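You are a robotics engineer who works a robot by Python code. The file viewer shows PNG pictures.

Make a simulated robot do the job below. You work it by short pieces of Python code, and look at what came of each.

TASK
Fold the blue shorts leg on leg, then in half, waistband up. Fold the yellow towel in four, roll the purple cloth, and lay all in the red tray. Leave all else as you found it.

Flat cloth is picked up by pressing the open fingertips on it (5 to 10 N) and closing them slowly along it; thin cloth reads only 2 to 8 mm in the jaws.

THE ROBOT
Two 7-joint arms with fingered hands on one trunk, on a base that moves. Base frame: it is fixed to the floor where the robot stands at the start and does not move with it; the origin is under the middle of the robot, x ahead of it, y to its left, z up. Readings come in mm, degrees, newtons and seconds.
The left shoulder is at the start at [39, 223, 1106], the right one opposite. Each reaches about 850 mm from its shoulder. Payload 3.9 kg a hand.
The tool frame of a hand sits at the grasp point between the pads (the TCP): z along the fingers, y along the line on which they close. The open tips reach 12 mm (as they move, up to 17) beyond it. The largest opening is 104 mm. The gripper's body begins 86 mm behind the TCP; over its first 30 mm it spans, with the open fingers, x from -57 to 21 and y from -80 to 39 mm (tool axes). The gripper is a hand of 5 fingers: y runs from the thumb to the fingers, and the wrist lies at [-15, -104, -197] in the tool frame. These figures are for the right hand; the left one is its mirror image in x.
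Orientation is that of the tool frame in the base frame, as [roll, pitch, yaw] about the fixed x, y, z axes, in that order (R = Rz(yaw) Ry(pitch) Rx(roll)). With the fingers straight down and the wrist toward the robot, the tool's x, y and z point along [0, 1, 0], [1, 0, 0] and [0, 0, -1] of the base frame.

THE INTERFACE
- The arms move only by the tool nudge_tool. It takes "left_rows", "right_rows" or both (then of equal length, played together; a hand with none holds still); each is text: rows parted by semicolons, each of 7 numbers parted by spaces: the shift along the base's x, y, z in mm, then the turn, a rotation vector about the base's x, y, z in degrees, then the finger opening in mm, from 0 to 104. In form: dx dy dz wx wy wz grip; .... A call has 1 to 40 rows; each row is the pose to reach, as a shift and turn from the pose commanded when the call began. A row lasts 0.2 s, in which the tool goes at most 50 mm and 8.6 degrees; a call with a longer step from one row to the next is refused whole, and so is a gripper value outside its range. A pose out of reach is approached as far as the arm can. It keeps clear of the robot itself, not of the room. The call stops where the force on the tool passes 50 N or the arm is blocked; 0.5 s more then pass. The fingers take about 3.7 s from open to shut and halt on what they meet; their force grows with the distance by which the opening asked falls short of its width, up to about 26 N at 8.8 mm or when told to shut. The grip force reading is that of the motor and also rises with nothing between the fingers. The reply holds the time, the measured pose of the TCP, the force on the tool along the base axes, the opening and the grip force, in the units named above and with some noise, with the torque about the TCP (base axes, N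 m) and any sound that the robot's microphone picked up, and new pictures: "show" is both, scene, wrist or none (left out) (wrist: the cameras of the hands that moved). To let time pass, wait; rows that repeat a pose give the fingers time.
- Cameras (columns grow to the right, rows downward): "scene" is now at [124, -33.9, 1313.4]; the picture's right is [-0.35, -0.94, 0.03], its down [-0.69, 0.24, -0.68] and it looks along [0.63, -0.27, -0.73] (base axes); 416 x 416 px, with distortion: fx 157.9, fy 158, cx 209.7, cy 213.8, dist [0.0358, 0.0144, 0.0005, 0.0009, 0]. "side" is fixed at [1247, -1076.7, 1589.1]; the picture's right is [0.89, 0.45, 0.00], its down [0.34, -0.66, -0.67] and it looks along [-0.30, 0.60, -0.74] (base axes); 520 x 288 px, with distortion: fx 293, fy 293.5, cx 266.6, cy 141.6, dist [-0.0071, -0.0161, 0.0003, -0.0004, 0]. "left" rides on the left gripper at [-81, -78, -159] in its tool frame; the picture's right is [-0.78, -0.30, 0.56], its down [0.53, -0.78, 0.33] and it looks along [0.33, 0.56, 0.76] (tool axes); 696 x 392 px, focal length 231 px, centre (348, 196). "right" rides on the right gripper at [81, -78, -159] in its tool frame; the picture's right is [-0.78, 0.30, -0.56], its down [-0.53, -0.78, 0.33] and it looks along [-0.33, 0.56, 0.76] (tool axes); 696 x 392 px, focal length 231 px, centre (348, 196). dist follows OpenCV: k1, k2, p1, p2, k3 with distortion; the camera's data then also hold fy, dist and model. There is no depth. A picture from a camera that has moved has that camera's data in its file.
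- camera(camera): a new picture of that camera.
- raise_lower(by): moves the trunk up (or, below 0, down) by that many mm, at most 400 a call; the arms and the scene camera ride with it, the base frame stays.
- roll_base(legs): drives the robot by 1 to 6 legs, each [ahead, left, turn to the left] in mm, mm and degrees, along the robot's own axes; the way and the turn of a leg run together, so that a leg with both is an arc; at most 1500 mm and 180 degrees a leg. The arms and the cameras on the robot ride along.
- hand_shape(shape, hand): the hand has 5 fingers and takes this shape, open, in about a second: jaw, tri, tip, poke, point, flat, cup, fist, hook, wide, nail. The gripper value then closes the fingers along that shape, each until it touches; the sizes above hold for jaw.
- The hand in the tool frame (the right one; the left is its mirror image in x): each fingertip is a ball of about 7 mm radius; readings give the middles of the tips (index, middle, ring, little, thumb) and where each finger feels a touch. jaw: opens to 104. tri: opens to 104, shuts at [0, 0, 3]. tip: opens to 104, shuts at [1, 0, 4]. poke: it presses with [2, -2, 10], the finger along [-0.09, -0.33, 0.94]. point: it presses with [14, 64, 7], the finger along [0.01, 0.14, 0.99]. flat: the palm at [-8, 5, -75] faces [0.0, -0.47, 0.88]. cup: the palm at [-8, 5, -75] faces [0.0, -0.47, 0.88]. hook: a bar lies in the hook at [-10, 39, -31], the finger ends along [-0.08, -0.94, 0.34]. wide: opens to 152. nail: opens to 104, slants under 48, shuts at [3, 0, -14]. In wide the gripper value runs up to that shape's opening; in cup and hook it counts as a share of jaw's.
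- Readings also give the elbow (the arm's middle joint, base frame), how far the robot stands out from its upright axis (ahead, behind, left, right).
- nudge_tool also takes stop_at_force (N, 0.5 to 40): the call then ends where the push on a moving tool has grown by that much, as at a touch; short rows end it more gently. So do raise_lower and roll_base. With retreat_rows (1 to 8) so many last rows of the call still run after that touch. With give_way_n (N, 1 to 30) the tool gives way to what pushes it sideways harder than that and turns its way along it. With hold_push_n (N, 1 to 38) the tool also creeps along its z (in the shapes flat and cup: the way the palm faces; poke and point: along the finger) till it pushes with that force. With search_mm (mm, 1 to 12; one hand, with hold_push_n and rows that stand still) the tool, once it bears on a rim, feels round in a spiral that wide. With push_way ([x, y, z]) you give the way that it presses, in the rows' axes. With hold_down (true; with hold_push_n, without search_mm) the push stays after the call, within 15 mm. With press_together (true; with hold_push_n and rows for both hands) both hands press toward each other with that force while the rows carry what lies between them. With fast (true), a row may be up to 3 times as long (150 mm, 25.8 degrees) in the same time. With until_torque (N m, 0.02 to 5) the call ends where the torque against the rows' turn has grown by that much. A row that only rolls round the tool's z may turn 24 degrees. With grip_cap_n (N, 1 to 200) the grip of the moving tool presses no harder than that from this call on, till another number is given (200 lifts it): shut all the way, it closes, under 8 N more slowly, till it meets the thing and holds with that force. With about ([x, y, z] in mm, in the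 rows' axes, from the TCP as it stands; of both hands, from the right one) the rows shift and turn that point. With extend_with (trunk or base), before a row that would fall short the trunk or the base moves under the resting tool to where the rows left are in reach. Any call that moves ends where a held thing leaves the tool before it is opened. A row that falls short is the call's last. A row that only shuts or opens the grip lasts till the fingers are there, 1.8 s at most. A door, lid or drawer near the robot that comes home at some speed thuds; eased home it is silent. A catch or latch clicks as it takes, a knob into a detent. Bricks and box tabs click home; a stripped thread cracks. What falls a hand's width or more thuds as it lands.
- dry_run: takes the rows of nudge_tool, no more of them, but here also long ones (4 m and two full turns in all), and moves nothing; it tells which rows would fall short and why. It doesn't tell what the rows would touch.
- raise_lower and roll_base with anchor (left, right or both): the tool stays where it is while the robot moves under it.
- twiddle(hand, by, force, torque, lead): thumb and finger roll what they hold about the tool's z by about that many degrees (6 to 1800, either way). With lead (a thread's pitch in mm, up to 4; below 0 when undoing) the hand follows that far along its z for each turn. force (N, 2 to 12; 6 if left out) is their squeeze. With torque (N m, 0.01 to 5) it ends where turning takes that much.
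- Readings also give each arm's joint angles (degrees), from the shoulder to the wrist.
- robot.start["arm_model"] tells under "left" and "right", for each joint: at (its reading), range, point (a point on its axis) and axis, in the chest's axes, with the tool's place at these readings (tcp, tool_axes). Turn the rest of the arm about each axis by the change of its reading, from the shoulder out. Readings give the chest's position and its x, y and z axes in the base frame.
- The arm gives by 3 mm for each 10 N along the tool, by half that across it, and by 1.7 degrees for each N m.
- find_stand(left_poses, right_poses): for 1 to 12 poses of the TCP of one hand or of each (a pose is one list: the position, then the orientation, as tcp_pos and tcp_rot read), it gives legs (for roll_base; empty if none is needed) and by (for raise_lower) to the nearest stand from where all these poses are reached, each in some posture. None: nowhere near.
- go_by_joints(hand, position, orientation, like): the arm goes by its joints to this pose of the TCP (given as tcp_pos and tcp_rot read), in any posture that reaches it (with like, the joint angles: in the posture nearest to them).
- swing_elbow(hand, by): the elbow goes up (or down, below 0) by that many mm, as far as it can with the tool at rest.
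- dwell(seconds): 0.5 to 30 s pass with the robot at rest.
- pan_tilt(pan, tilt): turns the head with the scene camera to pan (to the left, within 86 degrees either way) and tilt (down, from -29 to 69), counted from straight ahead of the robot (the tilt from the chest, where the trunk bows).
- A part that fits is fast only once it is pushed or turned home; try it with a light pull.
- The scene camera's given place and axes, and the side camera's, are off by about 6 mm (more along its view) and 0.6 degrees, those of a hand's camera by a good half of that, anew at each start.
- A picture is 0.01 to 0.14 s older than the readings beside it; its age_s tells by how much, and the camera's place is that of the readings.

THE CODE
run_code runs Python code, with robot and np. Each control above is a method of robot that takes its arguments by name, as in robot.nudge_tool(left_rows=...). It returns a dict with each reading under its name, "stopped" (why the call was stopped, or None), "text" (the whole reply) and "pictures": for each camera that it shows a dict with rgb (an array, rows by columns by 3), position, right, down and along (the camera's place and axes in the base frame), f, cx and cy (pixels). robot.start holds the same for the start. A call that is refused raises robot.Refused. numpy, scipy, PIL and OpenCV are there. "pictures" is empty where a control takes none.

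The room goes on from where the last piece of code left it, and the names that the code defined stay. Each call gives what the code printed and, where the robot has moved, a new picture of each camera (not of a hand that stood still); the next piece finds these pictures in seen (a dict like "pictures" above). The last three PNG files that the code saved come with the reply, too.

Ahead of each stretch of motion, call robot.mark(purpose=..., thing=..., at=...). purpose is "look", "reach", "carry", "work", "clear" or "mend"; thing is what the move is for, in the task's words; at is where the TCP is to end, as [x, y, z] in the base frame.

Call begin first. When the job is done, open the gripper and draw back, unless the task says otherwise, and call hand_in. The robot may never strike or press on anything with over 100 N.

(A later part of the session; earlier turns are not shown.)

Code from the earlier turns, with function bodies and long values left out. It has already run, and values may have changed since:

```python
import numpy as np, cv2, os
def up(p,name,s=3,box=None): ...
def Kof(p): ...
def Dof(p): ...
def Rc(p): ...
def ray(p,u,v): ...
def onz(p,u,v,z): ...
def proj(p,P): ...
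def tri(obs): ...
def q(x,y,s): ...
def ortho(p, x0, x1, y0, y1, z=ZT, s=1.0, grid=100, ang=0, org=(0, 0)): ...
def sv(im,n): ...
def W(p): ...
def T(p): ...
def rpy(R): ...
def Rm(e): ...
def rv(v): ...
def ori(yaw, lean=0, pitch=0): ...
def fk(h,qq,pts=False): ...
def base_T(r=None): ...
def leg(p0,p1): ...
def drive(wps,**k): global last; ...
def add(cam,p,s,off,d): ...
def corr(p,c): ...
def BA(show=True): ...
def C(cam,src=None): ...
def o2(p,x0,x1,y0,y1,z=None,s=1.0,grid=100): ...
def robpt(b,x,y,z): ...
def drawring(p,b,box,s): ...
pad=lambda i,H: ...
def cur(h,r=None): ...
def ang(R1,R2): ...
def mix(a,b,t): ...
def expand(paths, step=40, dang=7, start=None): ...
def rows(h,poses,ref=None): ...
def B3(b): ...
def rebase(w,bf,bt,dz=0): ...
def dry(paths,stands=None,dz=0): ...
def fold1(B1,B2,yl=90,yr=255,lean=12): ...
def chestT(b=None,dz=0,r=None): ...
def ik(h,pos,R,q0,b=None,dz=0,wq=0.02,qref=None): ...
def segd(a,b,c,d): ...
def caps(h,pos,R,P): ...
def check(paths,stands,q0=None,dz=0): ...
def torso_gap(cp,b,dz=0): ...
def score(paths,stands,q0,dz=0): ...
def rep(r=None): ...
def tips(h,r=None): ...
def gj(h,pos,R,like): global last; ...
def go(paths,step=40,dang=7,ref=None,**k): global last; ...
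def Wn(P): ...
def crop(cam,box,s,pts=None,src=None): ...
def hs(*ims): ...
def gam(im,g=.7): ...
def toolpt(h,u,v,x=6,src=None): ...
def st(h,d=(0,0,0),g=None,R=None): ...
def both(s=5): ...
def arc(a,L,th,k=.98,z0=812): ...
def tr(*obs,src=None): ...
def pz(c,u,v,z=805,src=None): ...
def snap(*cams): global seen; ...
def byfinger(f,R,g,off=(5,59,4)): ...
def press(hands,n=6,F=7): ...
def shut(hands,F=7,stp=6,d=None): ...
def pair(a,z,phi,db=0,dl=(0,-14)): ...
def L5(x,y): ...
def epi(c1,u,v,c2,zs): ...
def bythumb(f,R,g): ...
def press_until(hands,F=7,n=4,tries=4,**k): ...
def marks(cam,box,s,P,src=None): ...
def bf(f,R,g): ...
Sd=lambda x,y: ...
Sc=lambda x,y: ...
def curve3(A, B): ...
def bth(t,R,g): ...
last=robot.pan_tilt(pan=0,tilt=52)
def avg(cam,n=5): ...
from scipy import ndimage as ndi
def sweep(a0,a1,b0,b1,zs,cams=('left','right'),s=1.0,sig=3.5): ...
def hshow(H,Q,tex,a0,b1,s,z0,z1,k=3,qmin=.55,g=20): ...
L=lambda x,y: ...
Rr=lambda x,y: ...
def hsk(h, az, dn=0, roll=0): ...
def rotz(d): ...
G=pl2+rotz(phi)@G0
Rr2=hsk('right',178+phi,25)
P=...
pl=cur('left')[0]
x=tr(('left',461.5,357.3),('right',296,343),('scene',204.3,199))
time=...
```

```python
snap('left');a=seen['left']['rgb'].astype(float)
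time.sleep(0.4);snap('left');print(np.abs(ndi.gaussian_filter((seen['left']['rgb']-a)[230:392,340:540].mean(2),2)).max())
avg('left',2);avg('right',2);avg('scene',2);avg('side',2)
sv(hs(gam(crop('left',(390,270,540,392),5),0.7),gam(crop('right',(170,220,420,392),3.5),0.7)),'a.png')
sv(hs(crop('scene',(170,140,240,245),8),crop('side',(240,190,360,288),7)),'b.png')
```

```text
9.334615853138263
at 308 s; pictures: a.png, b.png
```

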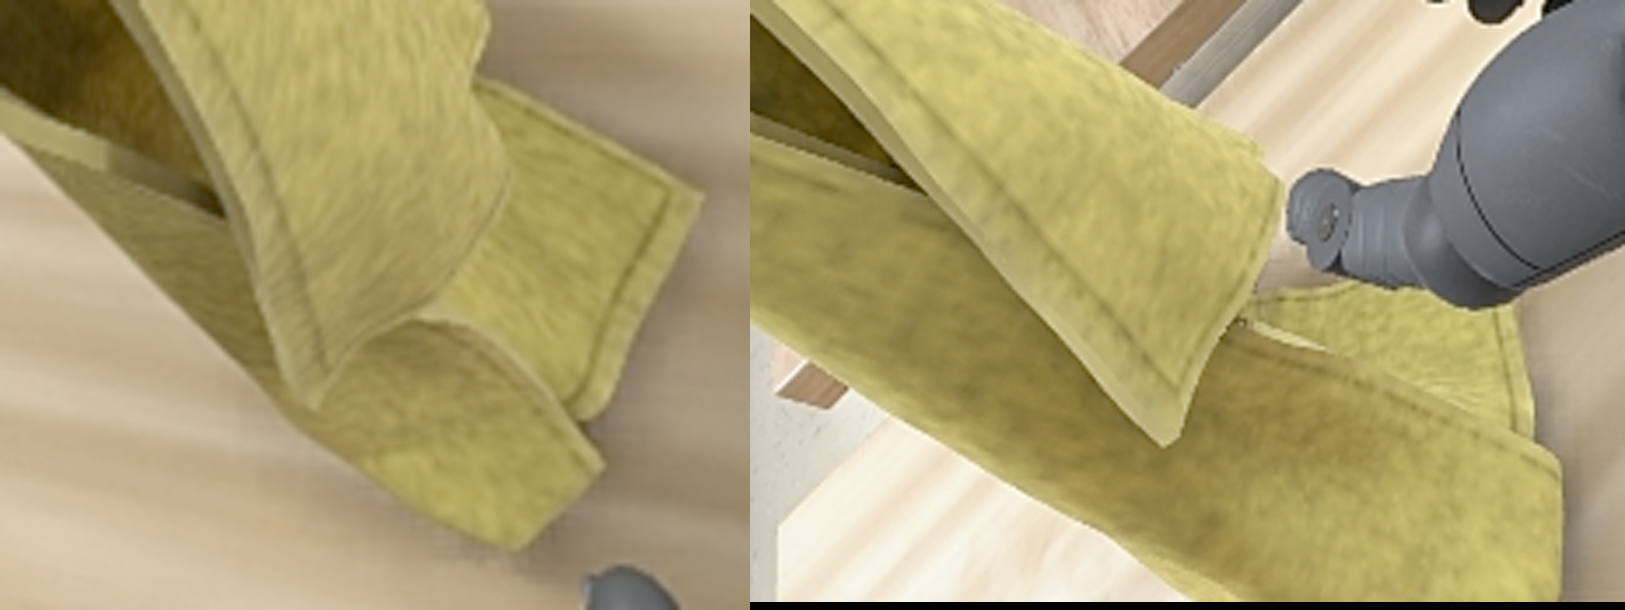

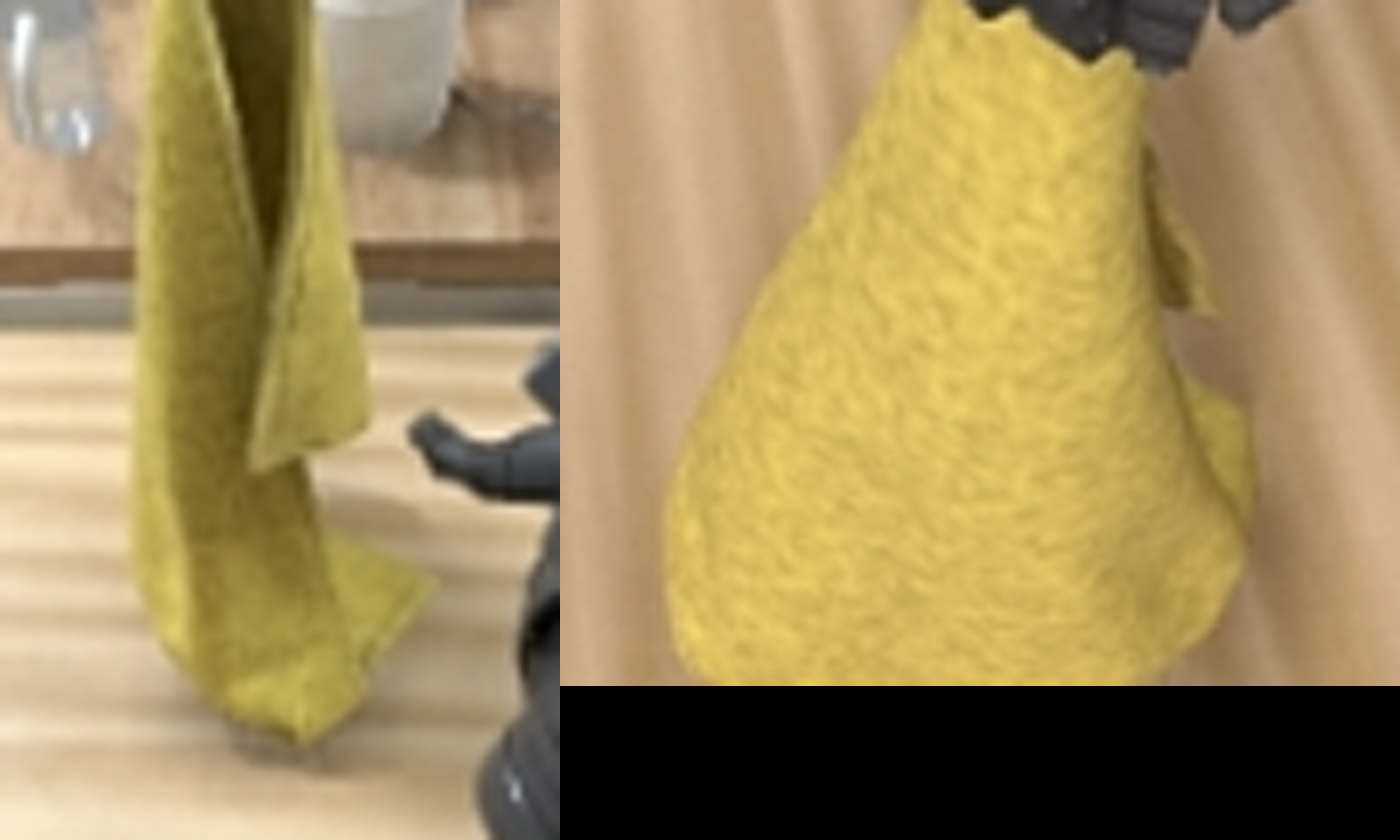

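```python
L=lambda x,y:('left',390+x/5-.5,270+y/5-.5);Rr=lambda x,y:('right',170+(x-750)/3.5-.5,220+y/3.5-.5);Sc=lambda x,y:('scene',170+x/8-.5,140+y/8-.5);Sd=lambda x,y:('side',240+(x-560)/7-.5,190+y/7-.5)
x=tr(L(316,408),Rr(1166,444),Sc(255,472),Sd(1218,316));print('B',x,np.linalg.norm(x[0]-pl))
print('AB');curve3([Rr(*p) for p in [(1120,405),(1060,340),(1000,275),(920,190),(840,110)]],[L(*p) for p in [(316,408),(280,375),(255,300),(235,220),(200,140),(160,60),(125,0)]])
print('AB2');curve3([Rr(*p) for p in [(1120,405),(1060,340),(1000,275),(920,190),(840,110)]],[Sc(*p) for p in [(255,472),(255,430),(265,360),(275,280),(290,190),(300,100),(305,0)]])
print('BC');curve3([Rr(*p) for p in [(1190,395),(1215,340),(1250,290),(1275,230),(1283,185)]],[L(*p) for p in [(316,408),(335,375),(365,335),(420,310),(460,260),(500,205),(512,165),(495,115)]])
print('AD up');curve3([Rr(*p) for p in [(760,130),(830,155),(900,182)]],[Sc(*p) for p in [(205,0),(225,90),(245,180),(265,270)]])
print('AD low');curve3([Rr(*p) for p in [(1240,322),(1330,355),(1420,388),(1500,430),(1558,462)]],[L(*p) for p in [(400,320),(450,318),(500,350),(550,400),(603,462)]])
print('D',tr(L(603,465),Rr(1560,465)),'C',tr(L(703,193),Rr(1515,305),Sc(438,578)))
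```

```text
B (array([ 322.5, -891.9,  976.7]), [1.0, 2.8, 2.6, 1.2]) 264.90086238112696
AB
(array([ 320.7, -889.3,  994.3]), [0.0, 0.0])
(array([ 318.3, -881.7, 1022.9]), [0.0, 0.0])
(array([ 316.2, -875. , 1047.7]), [0.0, 0.0])
(array([ 313.9, -867.7, 1075.7]), [0.1, 0.1])
(array([ 311.2, -862.7, 1098.4]), [0.0, 0.0])
AB2
(array([ 317.8, -891.2,  990.7]), [0.1, 0.1])
(array([ 306.8, -888.7, 1011.5]), [0.1, 0.1])
(array([ 297.9, -884.9, 1033.6]), [0.4, 0.4])
(array([ 286.9, -880.7, 1059.9]), [0.4, 0.4])
(array([ 281.8, -876. , 1085.3]), [0.0, 0.0])
BC
(array([ 311.5, -886. ,  964.3]), [0.1, 0.1])
(array([ 300.9, -874.2,  959.9]), [0.1, 0.1])
(array([ 289. , -861. ,  949.4]), [0.1, 0.1])
(array([ 269.5, -846.6,  938.1]), [0.2, 0.2])
(array([ 255. , -837.7,  935.4]), [1.8, 1.8])
AD up
(array([ 278.9, -889.3, 1092.4]), [0.5, 0.5])
(array([ 280. , -887. , 1077.5]), [0.6, 0.6])
(array([ 280.3, -884.9, 1060.6]), [0.2, 0.2])
AD low
(array([ 299. , -867.2,  954.6]), [0.2, 0.2])
(array([ 302. , -860.8,  911.2]), [0.2, 0.2])
(array([ 315.8, -849.8,  877.3]), [0.0, 0.0])
(array([ 332.2, -841.6,  844.9]), [0.1, 0.1])
(array([ 339.8, -839.8,  804.4]), [2.2, 2.2])
D (array([ 340.8, -840.1,  803.7]), [2.2, 2.2]) C (array([ 259.6, -799.4,  799. ]), [9.7, 23.3, 14.5])
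at 308 s; pictures: none, as the robot has not moved
```

```python
pl,Rl=cur('left');q0={h:last[h+'_joint angles'] for h in('left','right')};b0=base_T()
P={'left':[((240,-850,1215),ori(232,0,-10),0)],'right':[((350,-755,1030),Rr2,52)]}
check(P,[b0],q0);print(dry(P))
go(P,step=15,dang=4);rep();time.sleep(1.5)
avg('left',2);avg('right',2);avg('scene',2);avg('side',2)
sv(hs(gam(crop('left',(330,210,540,392),3.5),0.7),gam(crop('right',(120,180,420,392),3),0.7)),'a.png')
sv(hs(crop('scene',(175,130,255,245),7),crop('side',(240,190,360,288),7)),'b.png')
```

```text
0  l e0 q[116, -9, -97, 53, 70, -112, 102] elb[492, -1007, 1348] r e0 q[34, 33, -60, 136, -20, -97, 140] elb[619, -468, 984] gap 172
every row is in reach
t 310.4 stopped: None base [ 799.9 -855.6 -180.1] chest z 1214.1
left [ 239.6 -849.  1215.1] y [-0.61 -0.77  0.17] z [-0.1  -0.14 -0.98] F [ 0.2 -0.7 -0.2] w 0.0 gf 25.7 q [116, -9, -96, 53, 69, -112, 102]
right [ 349.  -754.3 1029.9] y [-0.55  0.84  0.  ] z [-0.76 -0.49 -0.42] F [0.8 0.5 0.2] w 52.2 gf 0.0 q [35, 33, -60, 136, -20, -97, 140]
  * left joints allow a turn about the tool's z of : [160.0, -20.0]
  * right joints allow a turn about the tool's z of : [50.0, -200.0]
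at 312 s; pictures: scene, right, left, side, a.png, b.png
```

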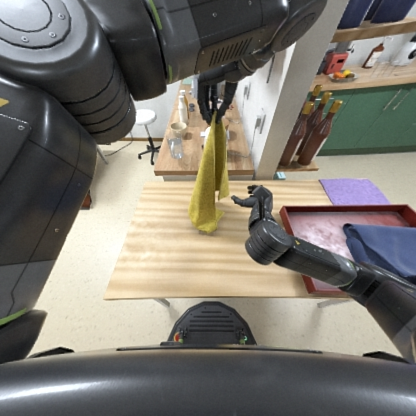

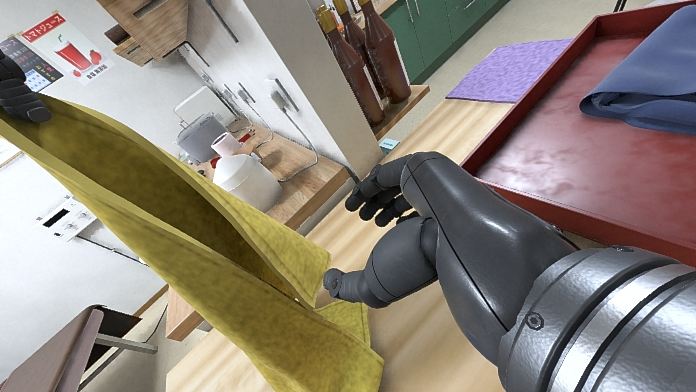

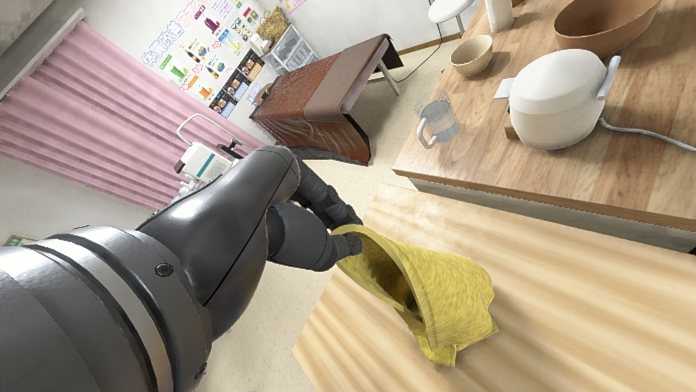

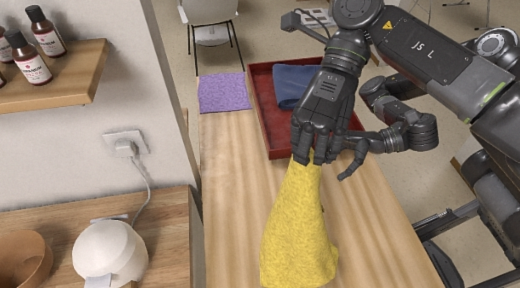

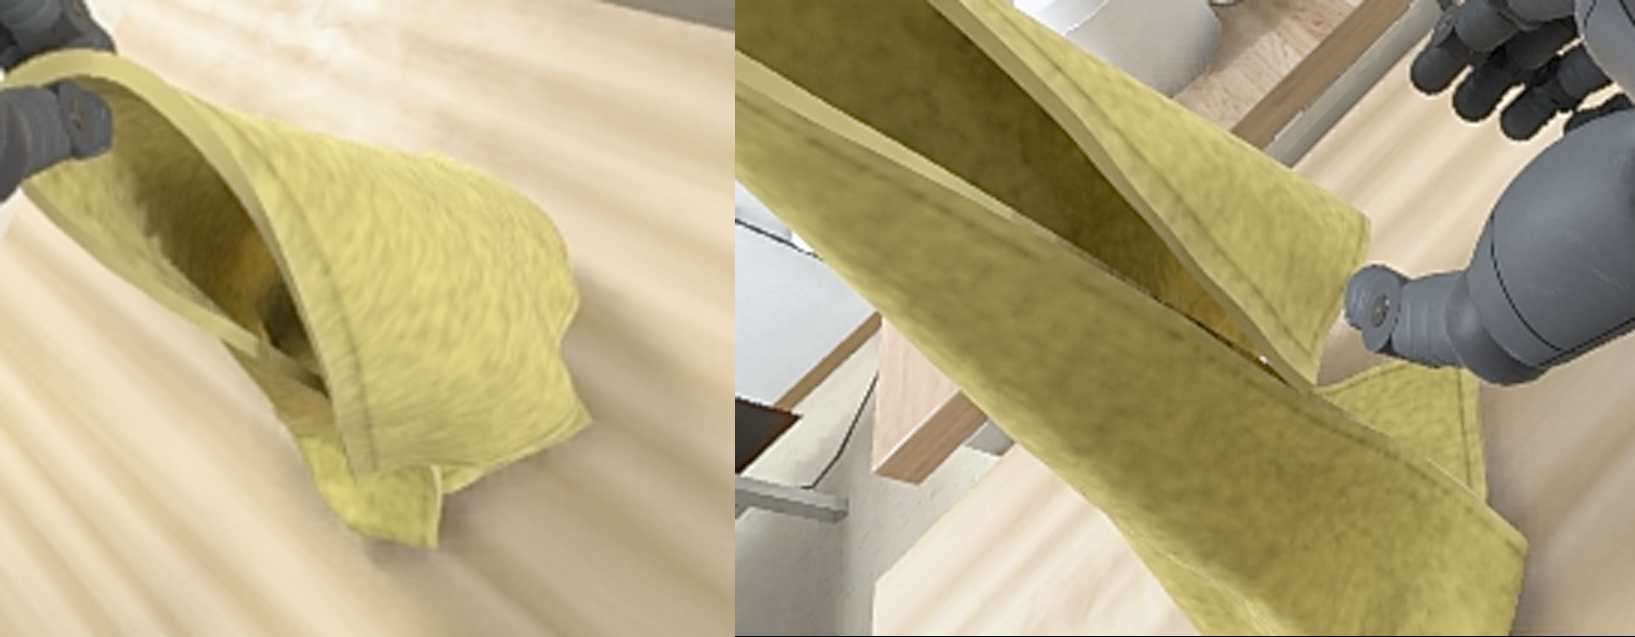

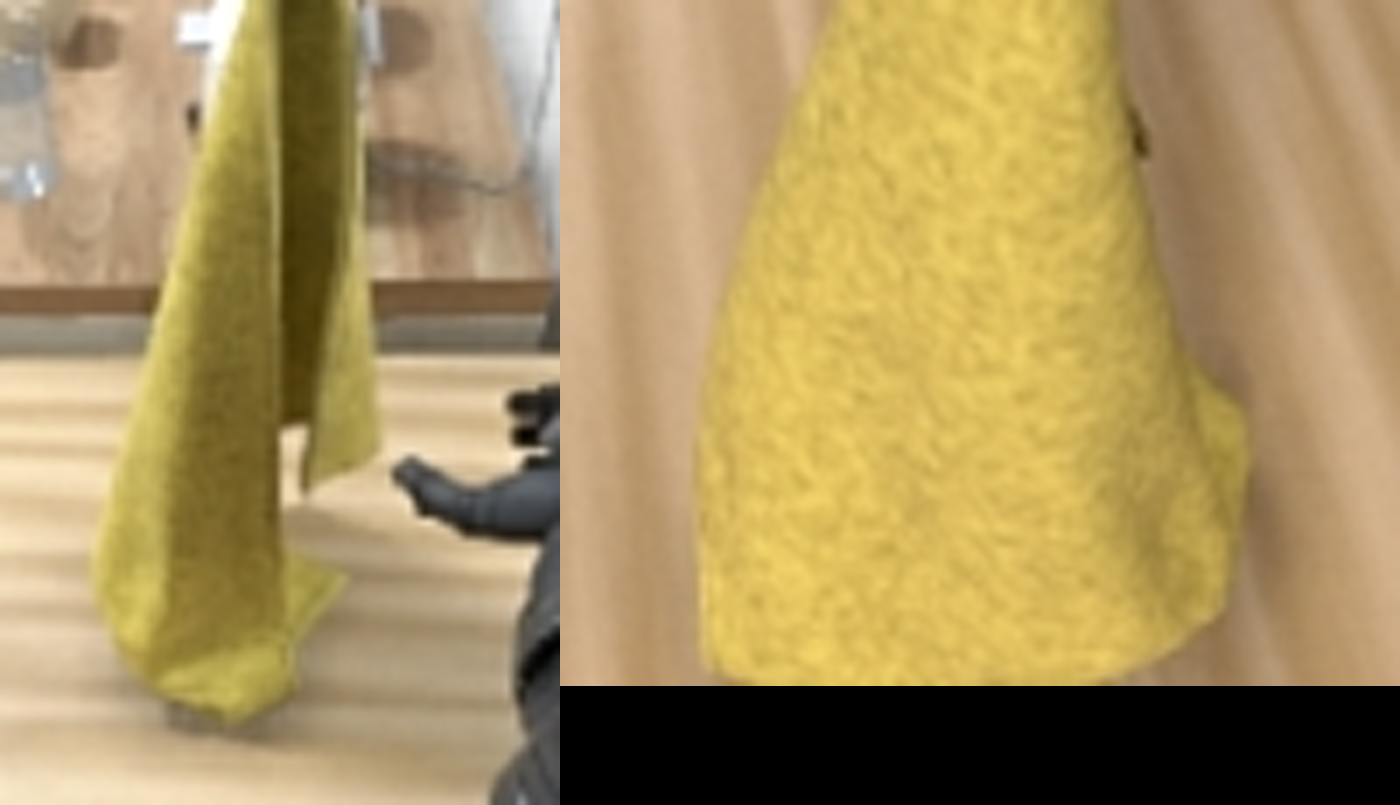

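```python
pl=cur('left')[0]
L=lambda x,y:('left',330+x/3.5-.5,210+y/3.5-.5);Rr=lambda x,y:('right',120+(x-735)/3-.5,180+y/3-.5);Sc=lambda x,y:('scene',175+x/7-.5,130+y/7-.5);Sd=lambda x,y:('side',240+(x-560)/7-.5,190+y/7-.5)
x=tr(L(358,483),Rr(1314,388),Sc(303,493),Sd(1150,160));print('B',x,np.linalg.norm(x[0]-pl))
print('AB');curve3([Rr(*p) for p in [(1275,350),(1210,285),(1150,212),(1080,140),(1000,55)]],[Sc(*p) for p in [(303,493),(308,440),(320,380),(335,300),(347,200),(355,100),(358,0)]])
print('BC');curve3([Rr(*p) for p in [(1322,345),(1338,310),(1360,265),(1370,220)]],[Sc(*p) for p in [(303,493),(320,482),(345,472),(370,458),(382,445),(380,420)]])
print('BC2');curve3([Rr(*p) for p in [(1322,345),(1338,310),(1360,265),(1370,220)]],[L(*p) for p in [(358,483),(380,472),(420,465),(470,455),(520,425),(555,380),(562,340),(578,300)]])
print('AD');curve3([Rr(*p) for p in [(900,150),(1020,215),(1130,280),(1230,338),(1330,405),(1430,470)]],[Sc(*p) for p in [(272,0),(275,150),(278,300),(279,450),(283,560),(292,660),(298,690)]])
```

```text
B (array([ 320.1, -831.2,  964.9]), [3.8, 4.8, 2.8, 0.2]) 263.44577005651223
AB
(array([ 308.3, -829.4,  974.7]), [0.2, 0.2])
(array([ 298.4, -825.8, 1009.3]), [0.5, 0.5])
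(array([ 287.3, -820.9, 1038.2]), [0.7, 0.7])
(array([ 276. , -817.3, 1069.1]), [0.9, 0.9])
(array([ 262.1, -814.4, 1099.4]), [0.6, 0.6])
BC
(array([ 281.8, -828.3,  926.2]), [0.1, 0.1])
(array([ 253.4, -820.1,  901.2]), [0.1, 0.1])
(array([ 221.9, -802.3,  877.4]), [0.0, 0.0])
(array([ 221.4, -781.1,  895.6]), [0.1, 0.1])
BC2
(array([ 301.1, -821.7,  949.1]), [0.1, 0.1])
(array([ 289.5, -810.7,  943.1]), [0.1, 0.1])
(array([ 242.8, -799.2,  900.7]), [0.4, 0.4])
(array([ 243.8, -787.3,  921.4]), [8.3, 8.3])
AD
(array([ 281.2, -845.7, 1102.5]), [1.0, 1.0])
(array([ 281.7, -844.6, 1065.2]), [1.0, 1.0])
(array([ 282.1, -844.2, 1021.4]), [0.1, 0.1])
(array([ 284.1, -843.1,  972.7]), [1.6, 1.6])
(array([ 299.5, -840.8,  915.9]), [1.0, 1.0])
(array([ 318.1, -836.1,  856.8]), [0.2, 0.2])
at 312 s; pictures: none, as the robot has not moved
```

```python
q0={h:last[h+'_joint angles'] for h in('left','right')};b0=base_T()
for az,dn in ((213,25),(203,25),(198,22),(203,15)):
    Rg=hsk('right',az,dn)
    P={'right':[bth((372,-835,1005),hsk('right',(213+az)/2,(25+dn)/2),56),bth((338,-852,985),Rg,60),bth((303,-843,975),Rg,60)]}
    print(az,dn,dry(P));check(P,[b0]*3,q0)
sv(marks('right',(200,220,400,392),5,np.array([[316,-830,962],[284,-843,973],[303,-843,975],[338,-852,985]])),'a.png')
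```

```text
213 25 every row is in reach
0  r e0 q[34, 25, -66, 130, -27, -99, 141] elb[609, -513, 962]
1  r e0 q[35, 22, -66, 121, -27, -93, 143] elb[600, -526, 963]
2  r e0 q[37, 23, -64, 115, -24, -87, 145] elb[594, -520, 970]
203 25 every row is in reach
0  r e0 q[34, 21, -67, 129, -31, -104, 142] elb[606, -531, 957]
1  r e0 q[35, 16, -67, 118, -33, -104, 145] elb[596, -561, 954]
2  r e0 q[37, 17, -65, 112, -30, -98, 147] elb[590, -554, 960]
198 22 every row is in reach
0  r e0 q[34, 20, -68, 128, -34, -106, 143] elb[607, -538, 953]
1  r e0 q[34, 13, -68, 115, -39, -107, 148] elb[599, -576, 948]
2  r e0 q[36, 14, -66, 110, -36, -101, 150] elb[592, -569, 955]
203 15 every row is in reach
0  r e0 q[32, 22, -69, 128, -36, -101, 146] elb[616, -524, 953]
1  r e0 q[32, 18, -70, 116, -42, -97, 154] elb[611, -551, 946]
2  r e0 q[34, 19, -68, 111, -39, -92, 157] elb[603, -545, 954]
at 312 s; pictures: scene, side, a.png
```

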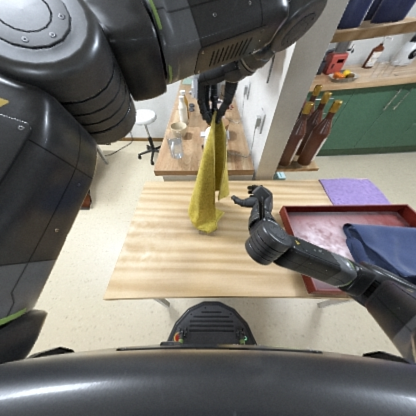

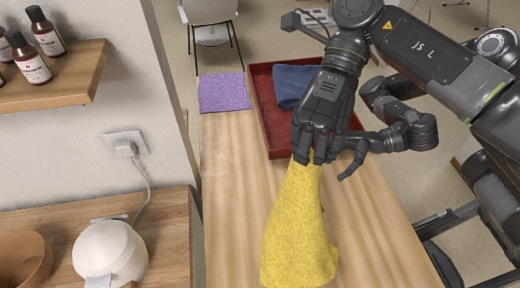

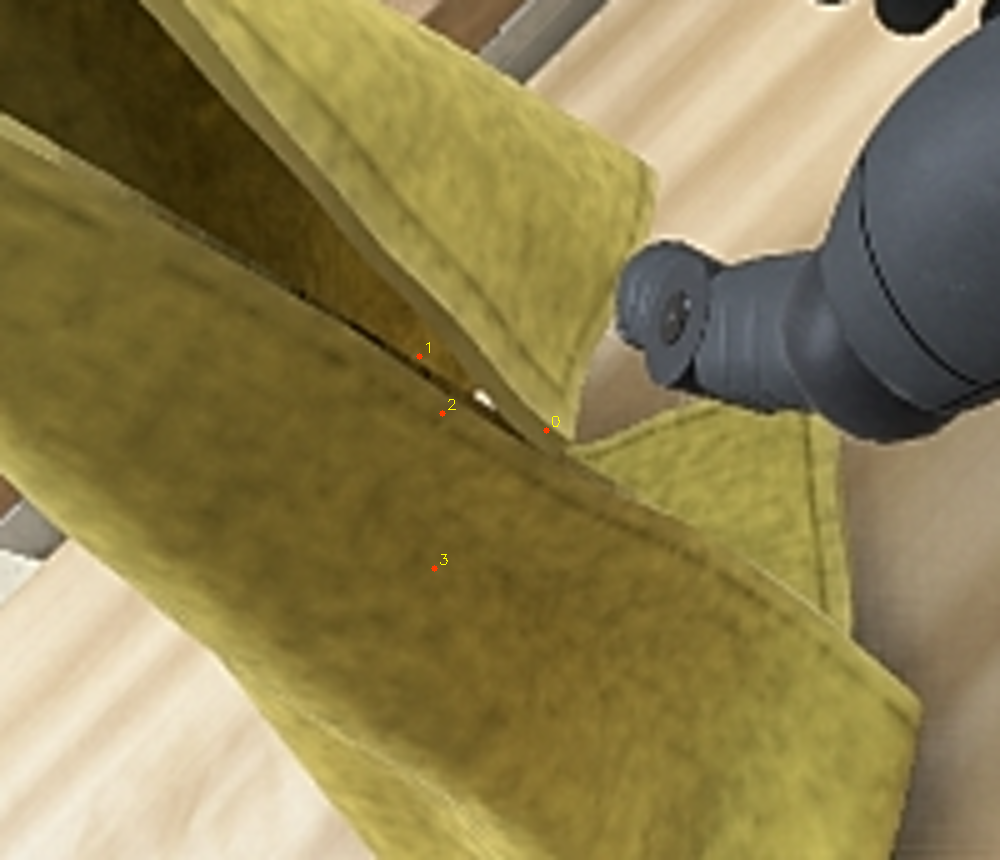

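```python
Rg=hsk('right',204,27)
P={'right':[bth((368,-828,1005),hsk('right',208,26),56),bth((340,-848,985),Rg,60),bth((322,-846,979),Rg,60)]}
go(P,step=15);rep();print(T(last['right_elbow']).round());time.sleep(0.5)
avg('left',2);avg('right',2);avg('scene',2);avg('side',2)
sv(hs(gam(crop('left',(370,260,540,392),4.5),0.7),gam(crop('right',(220,150,440,370),3),0.7)),'a.png')
sv(hs(crop('scene',(185,160,255,235),9),crop('side',(290,170,380,260),7)),'b.png')
```

```text
t 314.8 stopped: None base [ 799.9 -855.6 -180.1] chest z 1214.6
left [ 239.5 -849.4 1215.2] y [-0.61 -0.77  0.17] z [-0.11 -0.14 -0.98] F [ 0.1 -0.4 -0.3] w 0.0 gf 25.7 q [116, -9, -96, 53, 69, -112, 102]
right [ 308.8 -810.7  980. ] y [-0.41  0.91 -0.01] z [-0.81 -0.36 -0.45] F [0.9 0.5 0.1] w 58.8 gf 0.1 q [31, 14, -60, 116, -34, -98, 139]
  * right joints allow a turn about the tool's z of : [60.0, -220.0]
[ 613. -570.  941.]
at 315 s; pictures: scene, right, side, a.png, b.png
```

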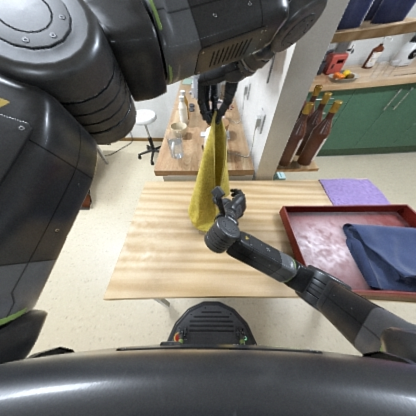

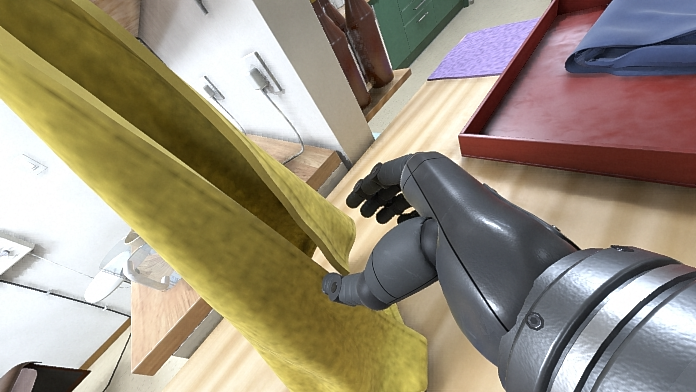

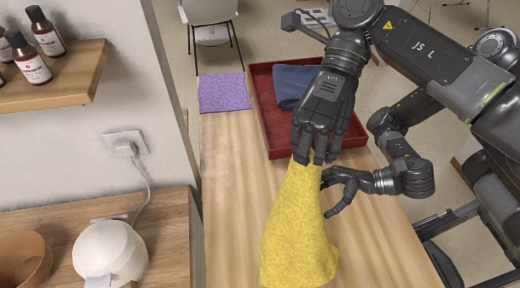

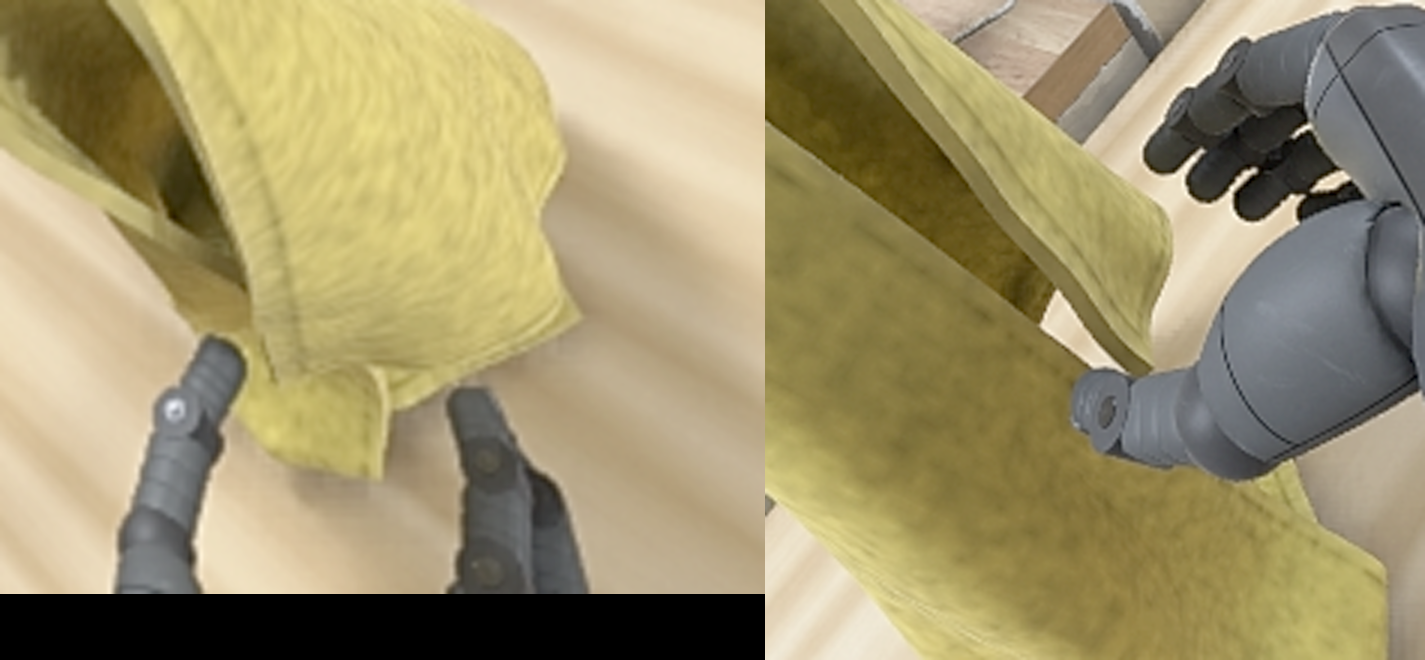

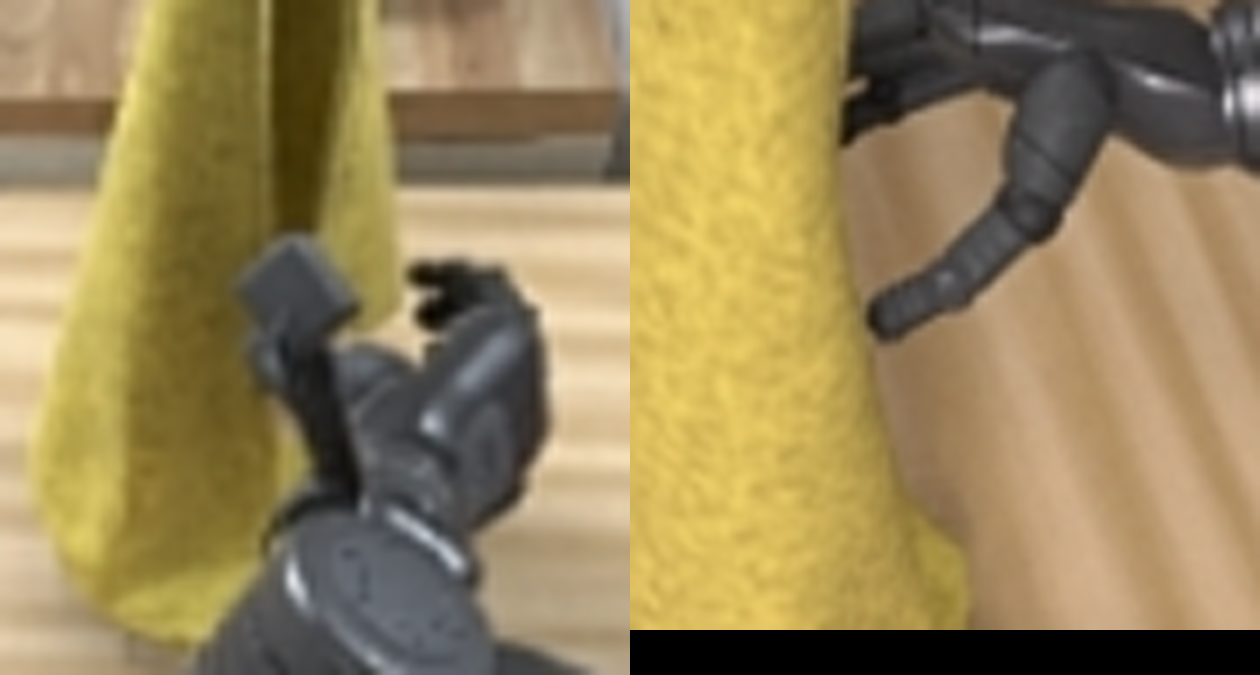

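```python
L=lambda x,y:('left',370+x/4.5-.5,260+y/4.5-.5);Rr=lambda x,y:('right',220+(x-765)/3-.5,150+y/3-.5)
tp=tips('right');print(tp)
print('thumb',tr(L(220,358),Rr(1093,398)),'index',tr(L(470,410),Rr(1165,152)))
print('B',tr(L(279,383),Rr(1155,372)))
curve3([Rr(*p) for p in [(1100,330),(1050,270),(990,200),(930,125)]],[L(*p) for p in [(279,383),(256,345),(248,290),(232,235),(205,165),(170,100),(130,20)]])
curve3([Rr(*p) for p in [(1152,340),(1158,300),(1168,265),(1170,225)]],[L(*p) for p in [(279,383),(300,372),(350,366),(400,368),(460,355),(520,325),(555,290),(545,230)]])
print(proj(C('left'),Wn(tp[[4,0]])),L(220,358),L(470,410));print(proj(C('right'),Wn(tp[[4,0]])),Rr(1093,398),Rr(1165,152))
```

```text
[[ 287.8 -780.4  983. ]
 [ 295.  -776.3  967.6]
 [ 304.9 -770.8  955.6]
 [ 320.1 -763.4  946.4]
 [ 322.2 -845.3  979.2]]
thumb (array([ 320.4, -848.5,  977.7]), [3.7, 3.7]) index (array([ 288.8, -781.1,  982.5]), [4.3, 4.3])
B (array([ 318.8, -834.1,  961.4]), [4.5, 4.5])
(array([ 313.6, -831.7,  981.7]), [0.5, 0.5])
(array([ 308.1, -828.1, 1003.5]), [0.1, 0.1])
(array([ 301.5, -825.3, 1026.6]), [0.2, 0.2])
(array([ 295.1, -821.6, 1047.7]), [0.2, 0.2])
(array([ 299. , -822. ,  942.3]), [0.2, 0.2])
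(array([ 288.5, -809.8,  938.9]), [0.0, 0.0])
(array([ 262.9, -793.3,  916. ]), [0.9, 0.9])
(array([ 263.9, -786.8,  932.9]), [4.7, 4.7])
[[421.30387418 344.08221412]
 [477.29375411 353.9965692 ]] ('left', 418.3888888888889, 339.05555555555554) ('left', 473.94444444444446, 350.6111111111111)
[[327.53215272 281.5348909 ]
 [348.24426058 201.09620173]] ('right', 328.8333333333333, 282.16666666666663) ('right', 352.83333333333337, 200.16666666666666)
at 315 s; pictures: none, as the robot has not moved
```

```python
t0=np.array([304,-839,972.]);t1=np.array([299,-820,971.])
gs=(52,44,36,28,20,14,8)
P={'right':[bth(t0,Rg,58)]+[bth(t0+(t1-t0)*(i+1)/7,Rg,g) for i,g in enumerate(gs)]+[bth(t1,Rg,0)]*4}
go(P,step=11);rep();print(T(last['right_elbow']).round())
snap('left','right')
sv(hs(gam(crop('left',(370,260,540,392),4.5),0.7),gam(crop('right',(220,130,440,350),3),0.7)),'a.png')
```

```text
t 319.1 stopped: None base [ 799.9 -855.6 -180.1] chest z 1214.6
left [ 239.6 -849.3 1215.2] y [-0.61 -0.77  0.17] z [-0.11 -0.14 -0.98] F [ 0.1 -0.6 -0.5] w 0.0 gf 26.1 q [116, -9, -96, 53, 69, -112, 102]
right [ 296.8 -811.8  971.5] y [-0.41  0.91  0.  ] z [-0.81 -0.36 -0.46] F [0.6 0.5 0. ] w 5.2 gf 26.5 q [31, 14, -59, 113, -34, -96, 139]
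  * left_mean force : [0.39, -0.36, -0.42]
  * right_mean force : [0.2, 0.8, 0.03]
  * right joints allow a turn about the tool's z of : [70.0, -360.0]
[ 613. -572.  940.]
at 319 s; pictures: scene, right, side, a.png
```

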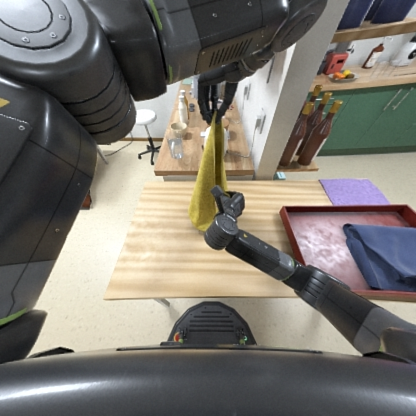

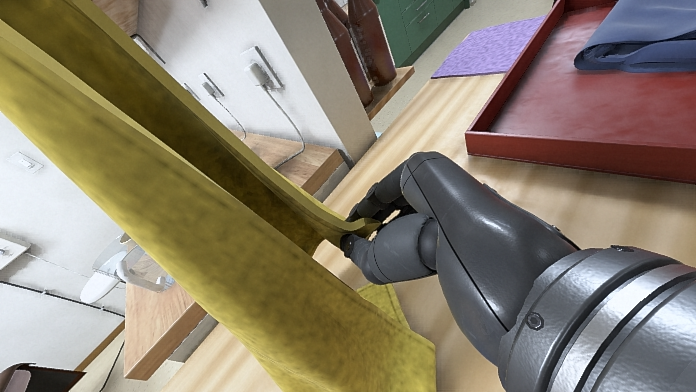

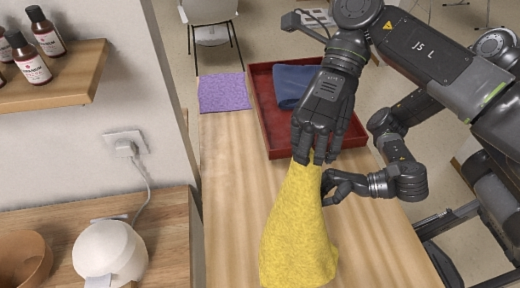

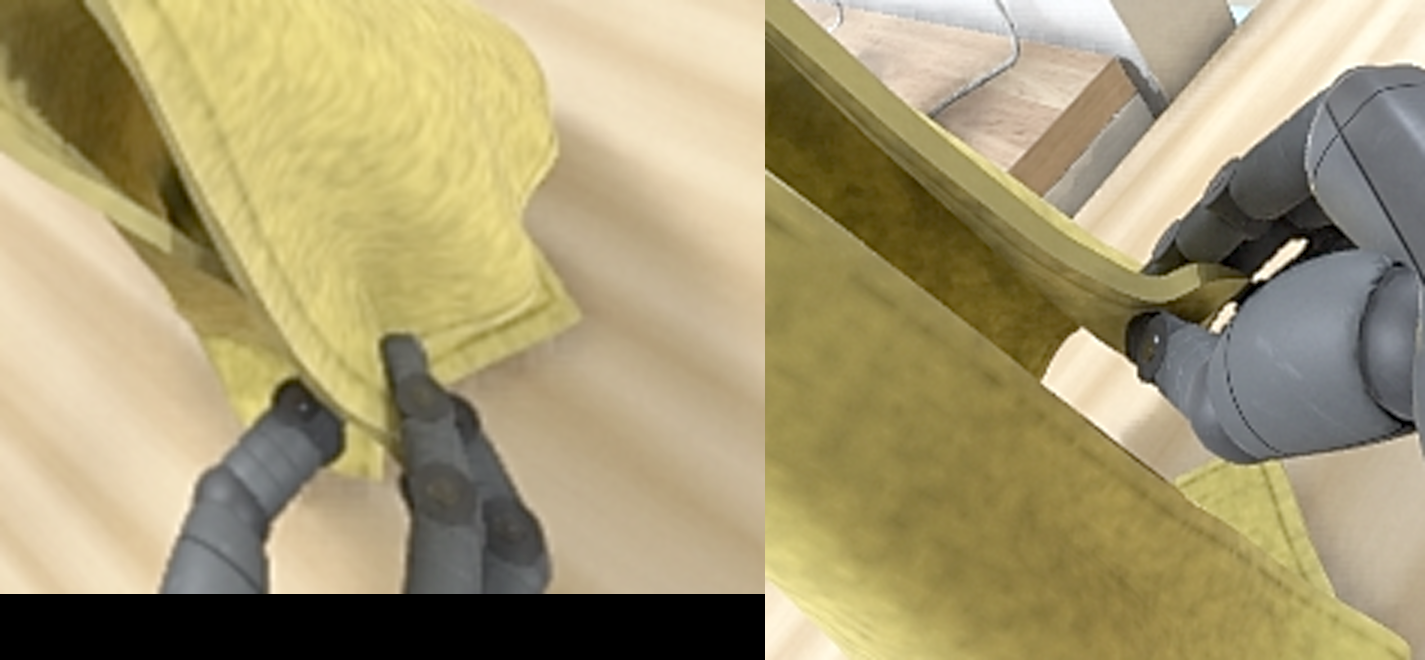

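```python
q0={h:last[h+'_joint angles'] for h in('left','right')};b0=base_T()
pl,Rl=cur('left');pr,Rr0=cur('right')
RLh=ori(176,0,-18);RRh=ori(184,0,-18)
PL=[];PR=[]
d0=(pr-pl)/np.linalg.norm(pr-pl);d1=np.array([0,1.,0])
for s in (0.25,0.5,0.75,1):
    l=pl+(np.array([300,-972,1285.])-pl)*s
    om=np.arccos(d0@d1);d=(np.sin((1-s)*om)*d0+np.sin(s*om)*d1)/np.sin(om)
    PL.append((l,mix((pl,Rl,0),(pl,RLh,0),s)[1],0));PR.append((l+d*(236 if s<1 else 244),mix((pl,Rr0,0),(pl,RRh,0),s)[1],0))
P={'left':PL,'right':PR};check(P,[b0]*4,q0);print(score(P,[b0]*4,q0),[p[0].round() for p in PR]);print(dry(P))
```

```text
0  l e0 q[118, 4, -94, 75, 68, -108, 99] elb[492, -1084, 1364] r e0 q[40, 26, -55, 127, -14, -98, 117] elb[584, -503, 988] gap 130
1  l e0 q[120, 16, -91, 91, 67, -101, 91] elb[504, -1152, 1370] r e0 q[53, 35, -48, 132, 10, -100, 96] elb[555, -459, 1054] gap 112
2  l e0 q[121, 28, -88, 101, 67, -93, 80] elb[526, -1215, 1365] r e0 q[70, 35, -42, 125, 33, -104, 72] elb[518, -458, 1131] gap 60
3  l e0 q[121, 39, -84, 108, 70, -84, 66] elb[553, -1271, 1348] r e0 q[90, 28, -42, 109, 48, -110, 49] elb[486, -493, 1223] gap 56
{'err': 0, 'gap': 56, 'torso': 120, 'marg': 5} [array([ 302., -766., 1031.]), array([ 305., -732., 1100.]), array([ 304., -720., 1188.]), array([ 300., -728., 1285.])]
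every row is in reach
at 320 s; pictures: scene, side
```

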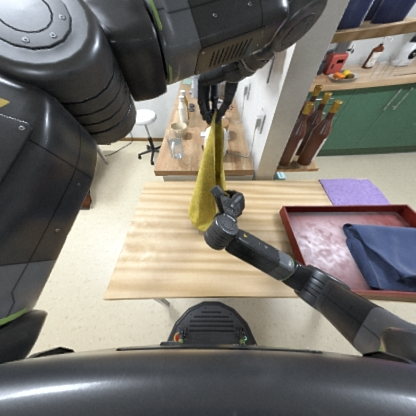

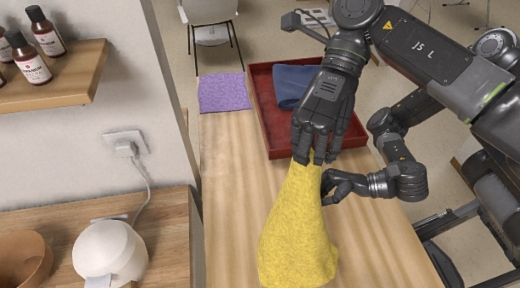

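```python
RLh=ori(176,0,-23);RRh=ori(184,0,-23)
for i,s in enumerate((0.25,0.5,0.75,1)):
    PL[i]=(PL[i][0],mix((pl,Rl,0),(pl,RLh,0),s)[1],0);PR[i]=(PR[i][0],mix((pl,Rr0,0),(pl,RRh,0),s)[1],0)
robot.mark(purpose='work',thing='yellow towel',at=W(PR[-1][0]).tolist())
go({'left':PL,'right':PR},step=24,dang=6);rep();time.sleep(1.0)
snap('left','right','scene','side')
sv(crop('scene',(120,50,300,260),4.5),'a.png')
```

```text
t 324.2 stopped: None base [ 799.9 -855.6 -180.1] chest z 1215.0
left [ 299.9 -972.6 1284.8] y [-0.92  0.06  0.39] z [-0.39  0.03 -0.92] F [ 0.1 -0.3  0.1] w 0.0 gf 26.3 q [125, 42, -90, 113, 66, -79, 71]
right [ 299.9 -728.3 1284.6] y [-0.92 -0.07  0.39] z [-0.39 -0.03 -0.92] F [ 0.2  0.1 -0.5] w 0.0 gf 25.8 q [91, 32, -47, 113, 48, -105, 53]
  * left joints allow a turn about the tool's z of : [200.0, -140.0]
  * right joints allow a turn about the tool's z of : [140.0, -200.0]
at 325 s; pictures: scene, right, left, side, a.png
```

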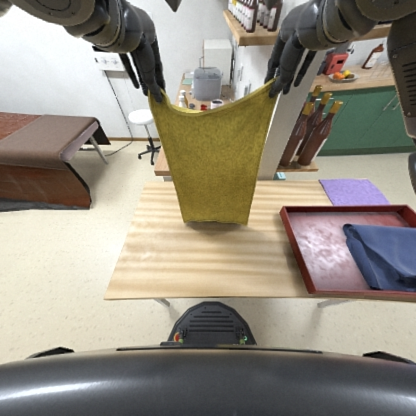

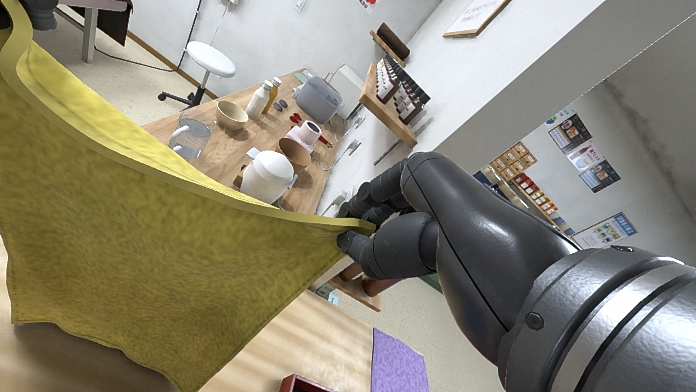

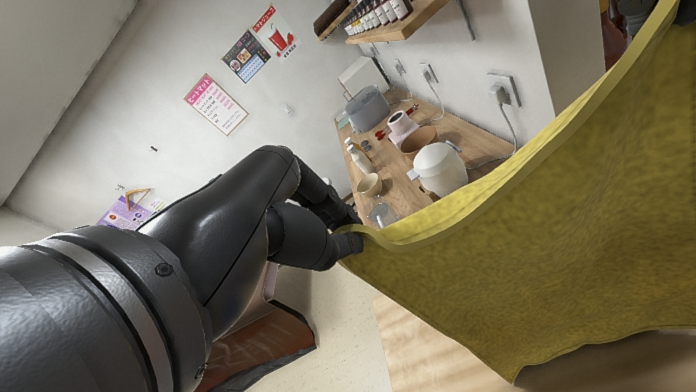

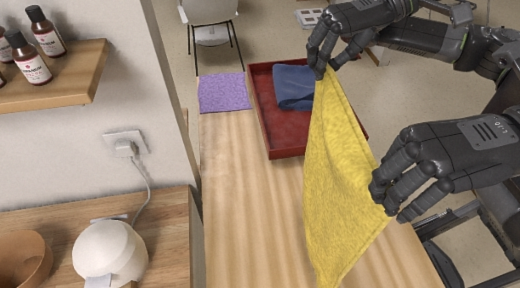

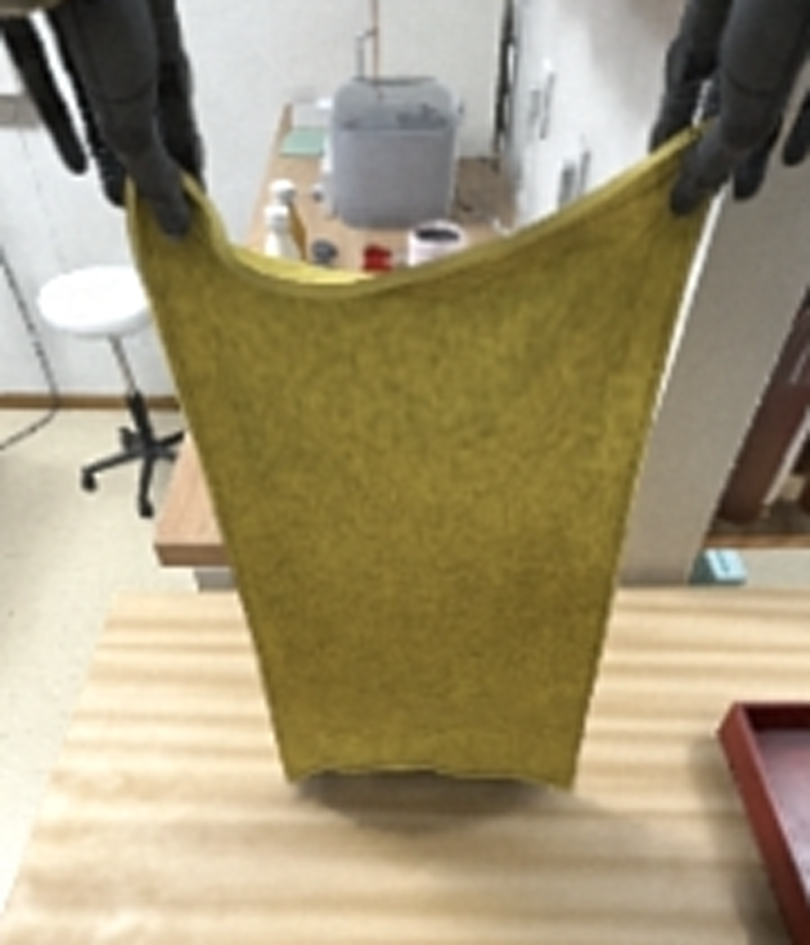

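```python
snap('left','right','scene','side')
Sc=lambda x,y:('scene',120+x/4.5-.5,50+y/4.5-.5)
sv(hs(gam(crop('left',(460,290,696,392),3),0.6),gam(crop('right',(0,280,240,392),3),0.6)),'a.png')
sv(hs(gam(crop('left',(300,190,420,290),6),0.6),gam(crop('right',(300,180,420,280),6),0.6)),'b.png')
sv(crop('side',(290,40,420,288),4),'c.png')
D=tr(Sc(290,783),('left',513,383),('right',11,322));print('D',D)
print('C',tr(Sc(572,790),('right',185,395)))
print('edge');curve3([('left',*p) for p in [(390,245),(430,237),(480,205),(540,152),(600,90),(640,40)]],[('right',*p) for p in [(20,20),(10,70),(50,125),(120,175),(200,200),(280,218),(340,224)]])
```

```text
D (array([ 317.6, -979.9,  811.1]), [1.6, 2.5, 3.1])
C (array([ 330.3, -704.9,  817.4]), [5.1, 5.1])
edge
(array([ 318. , -947.9, 1267.6]), [0.3, 0.3])
(array([ 337.2, -916.9, 1274.8]), [0.2, 0.2])
(array([ 364.6, -885.5, 1308.1]), [0.2, 0.2])
(array([ 384.2, -866.7, 1337.1]), [0.0, 0.0])
(array([ 392.8, -855.8, 1352.8]), [0.1, 0.1])
(array([ 396.1, -850.8, 1361.4]), [0.0, 0.0])
at 327 s; pictures: a.png, b.png, c.png
```

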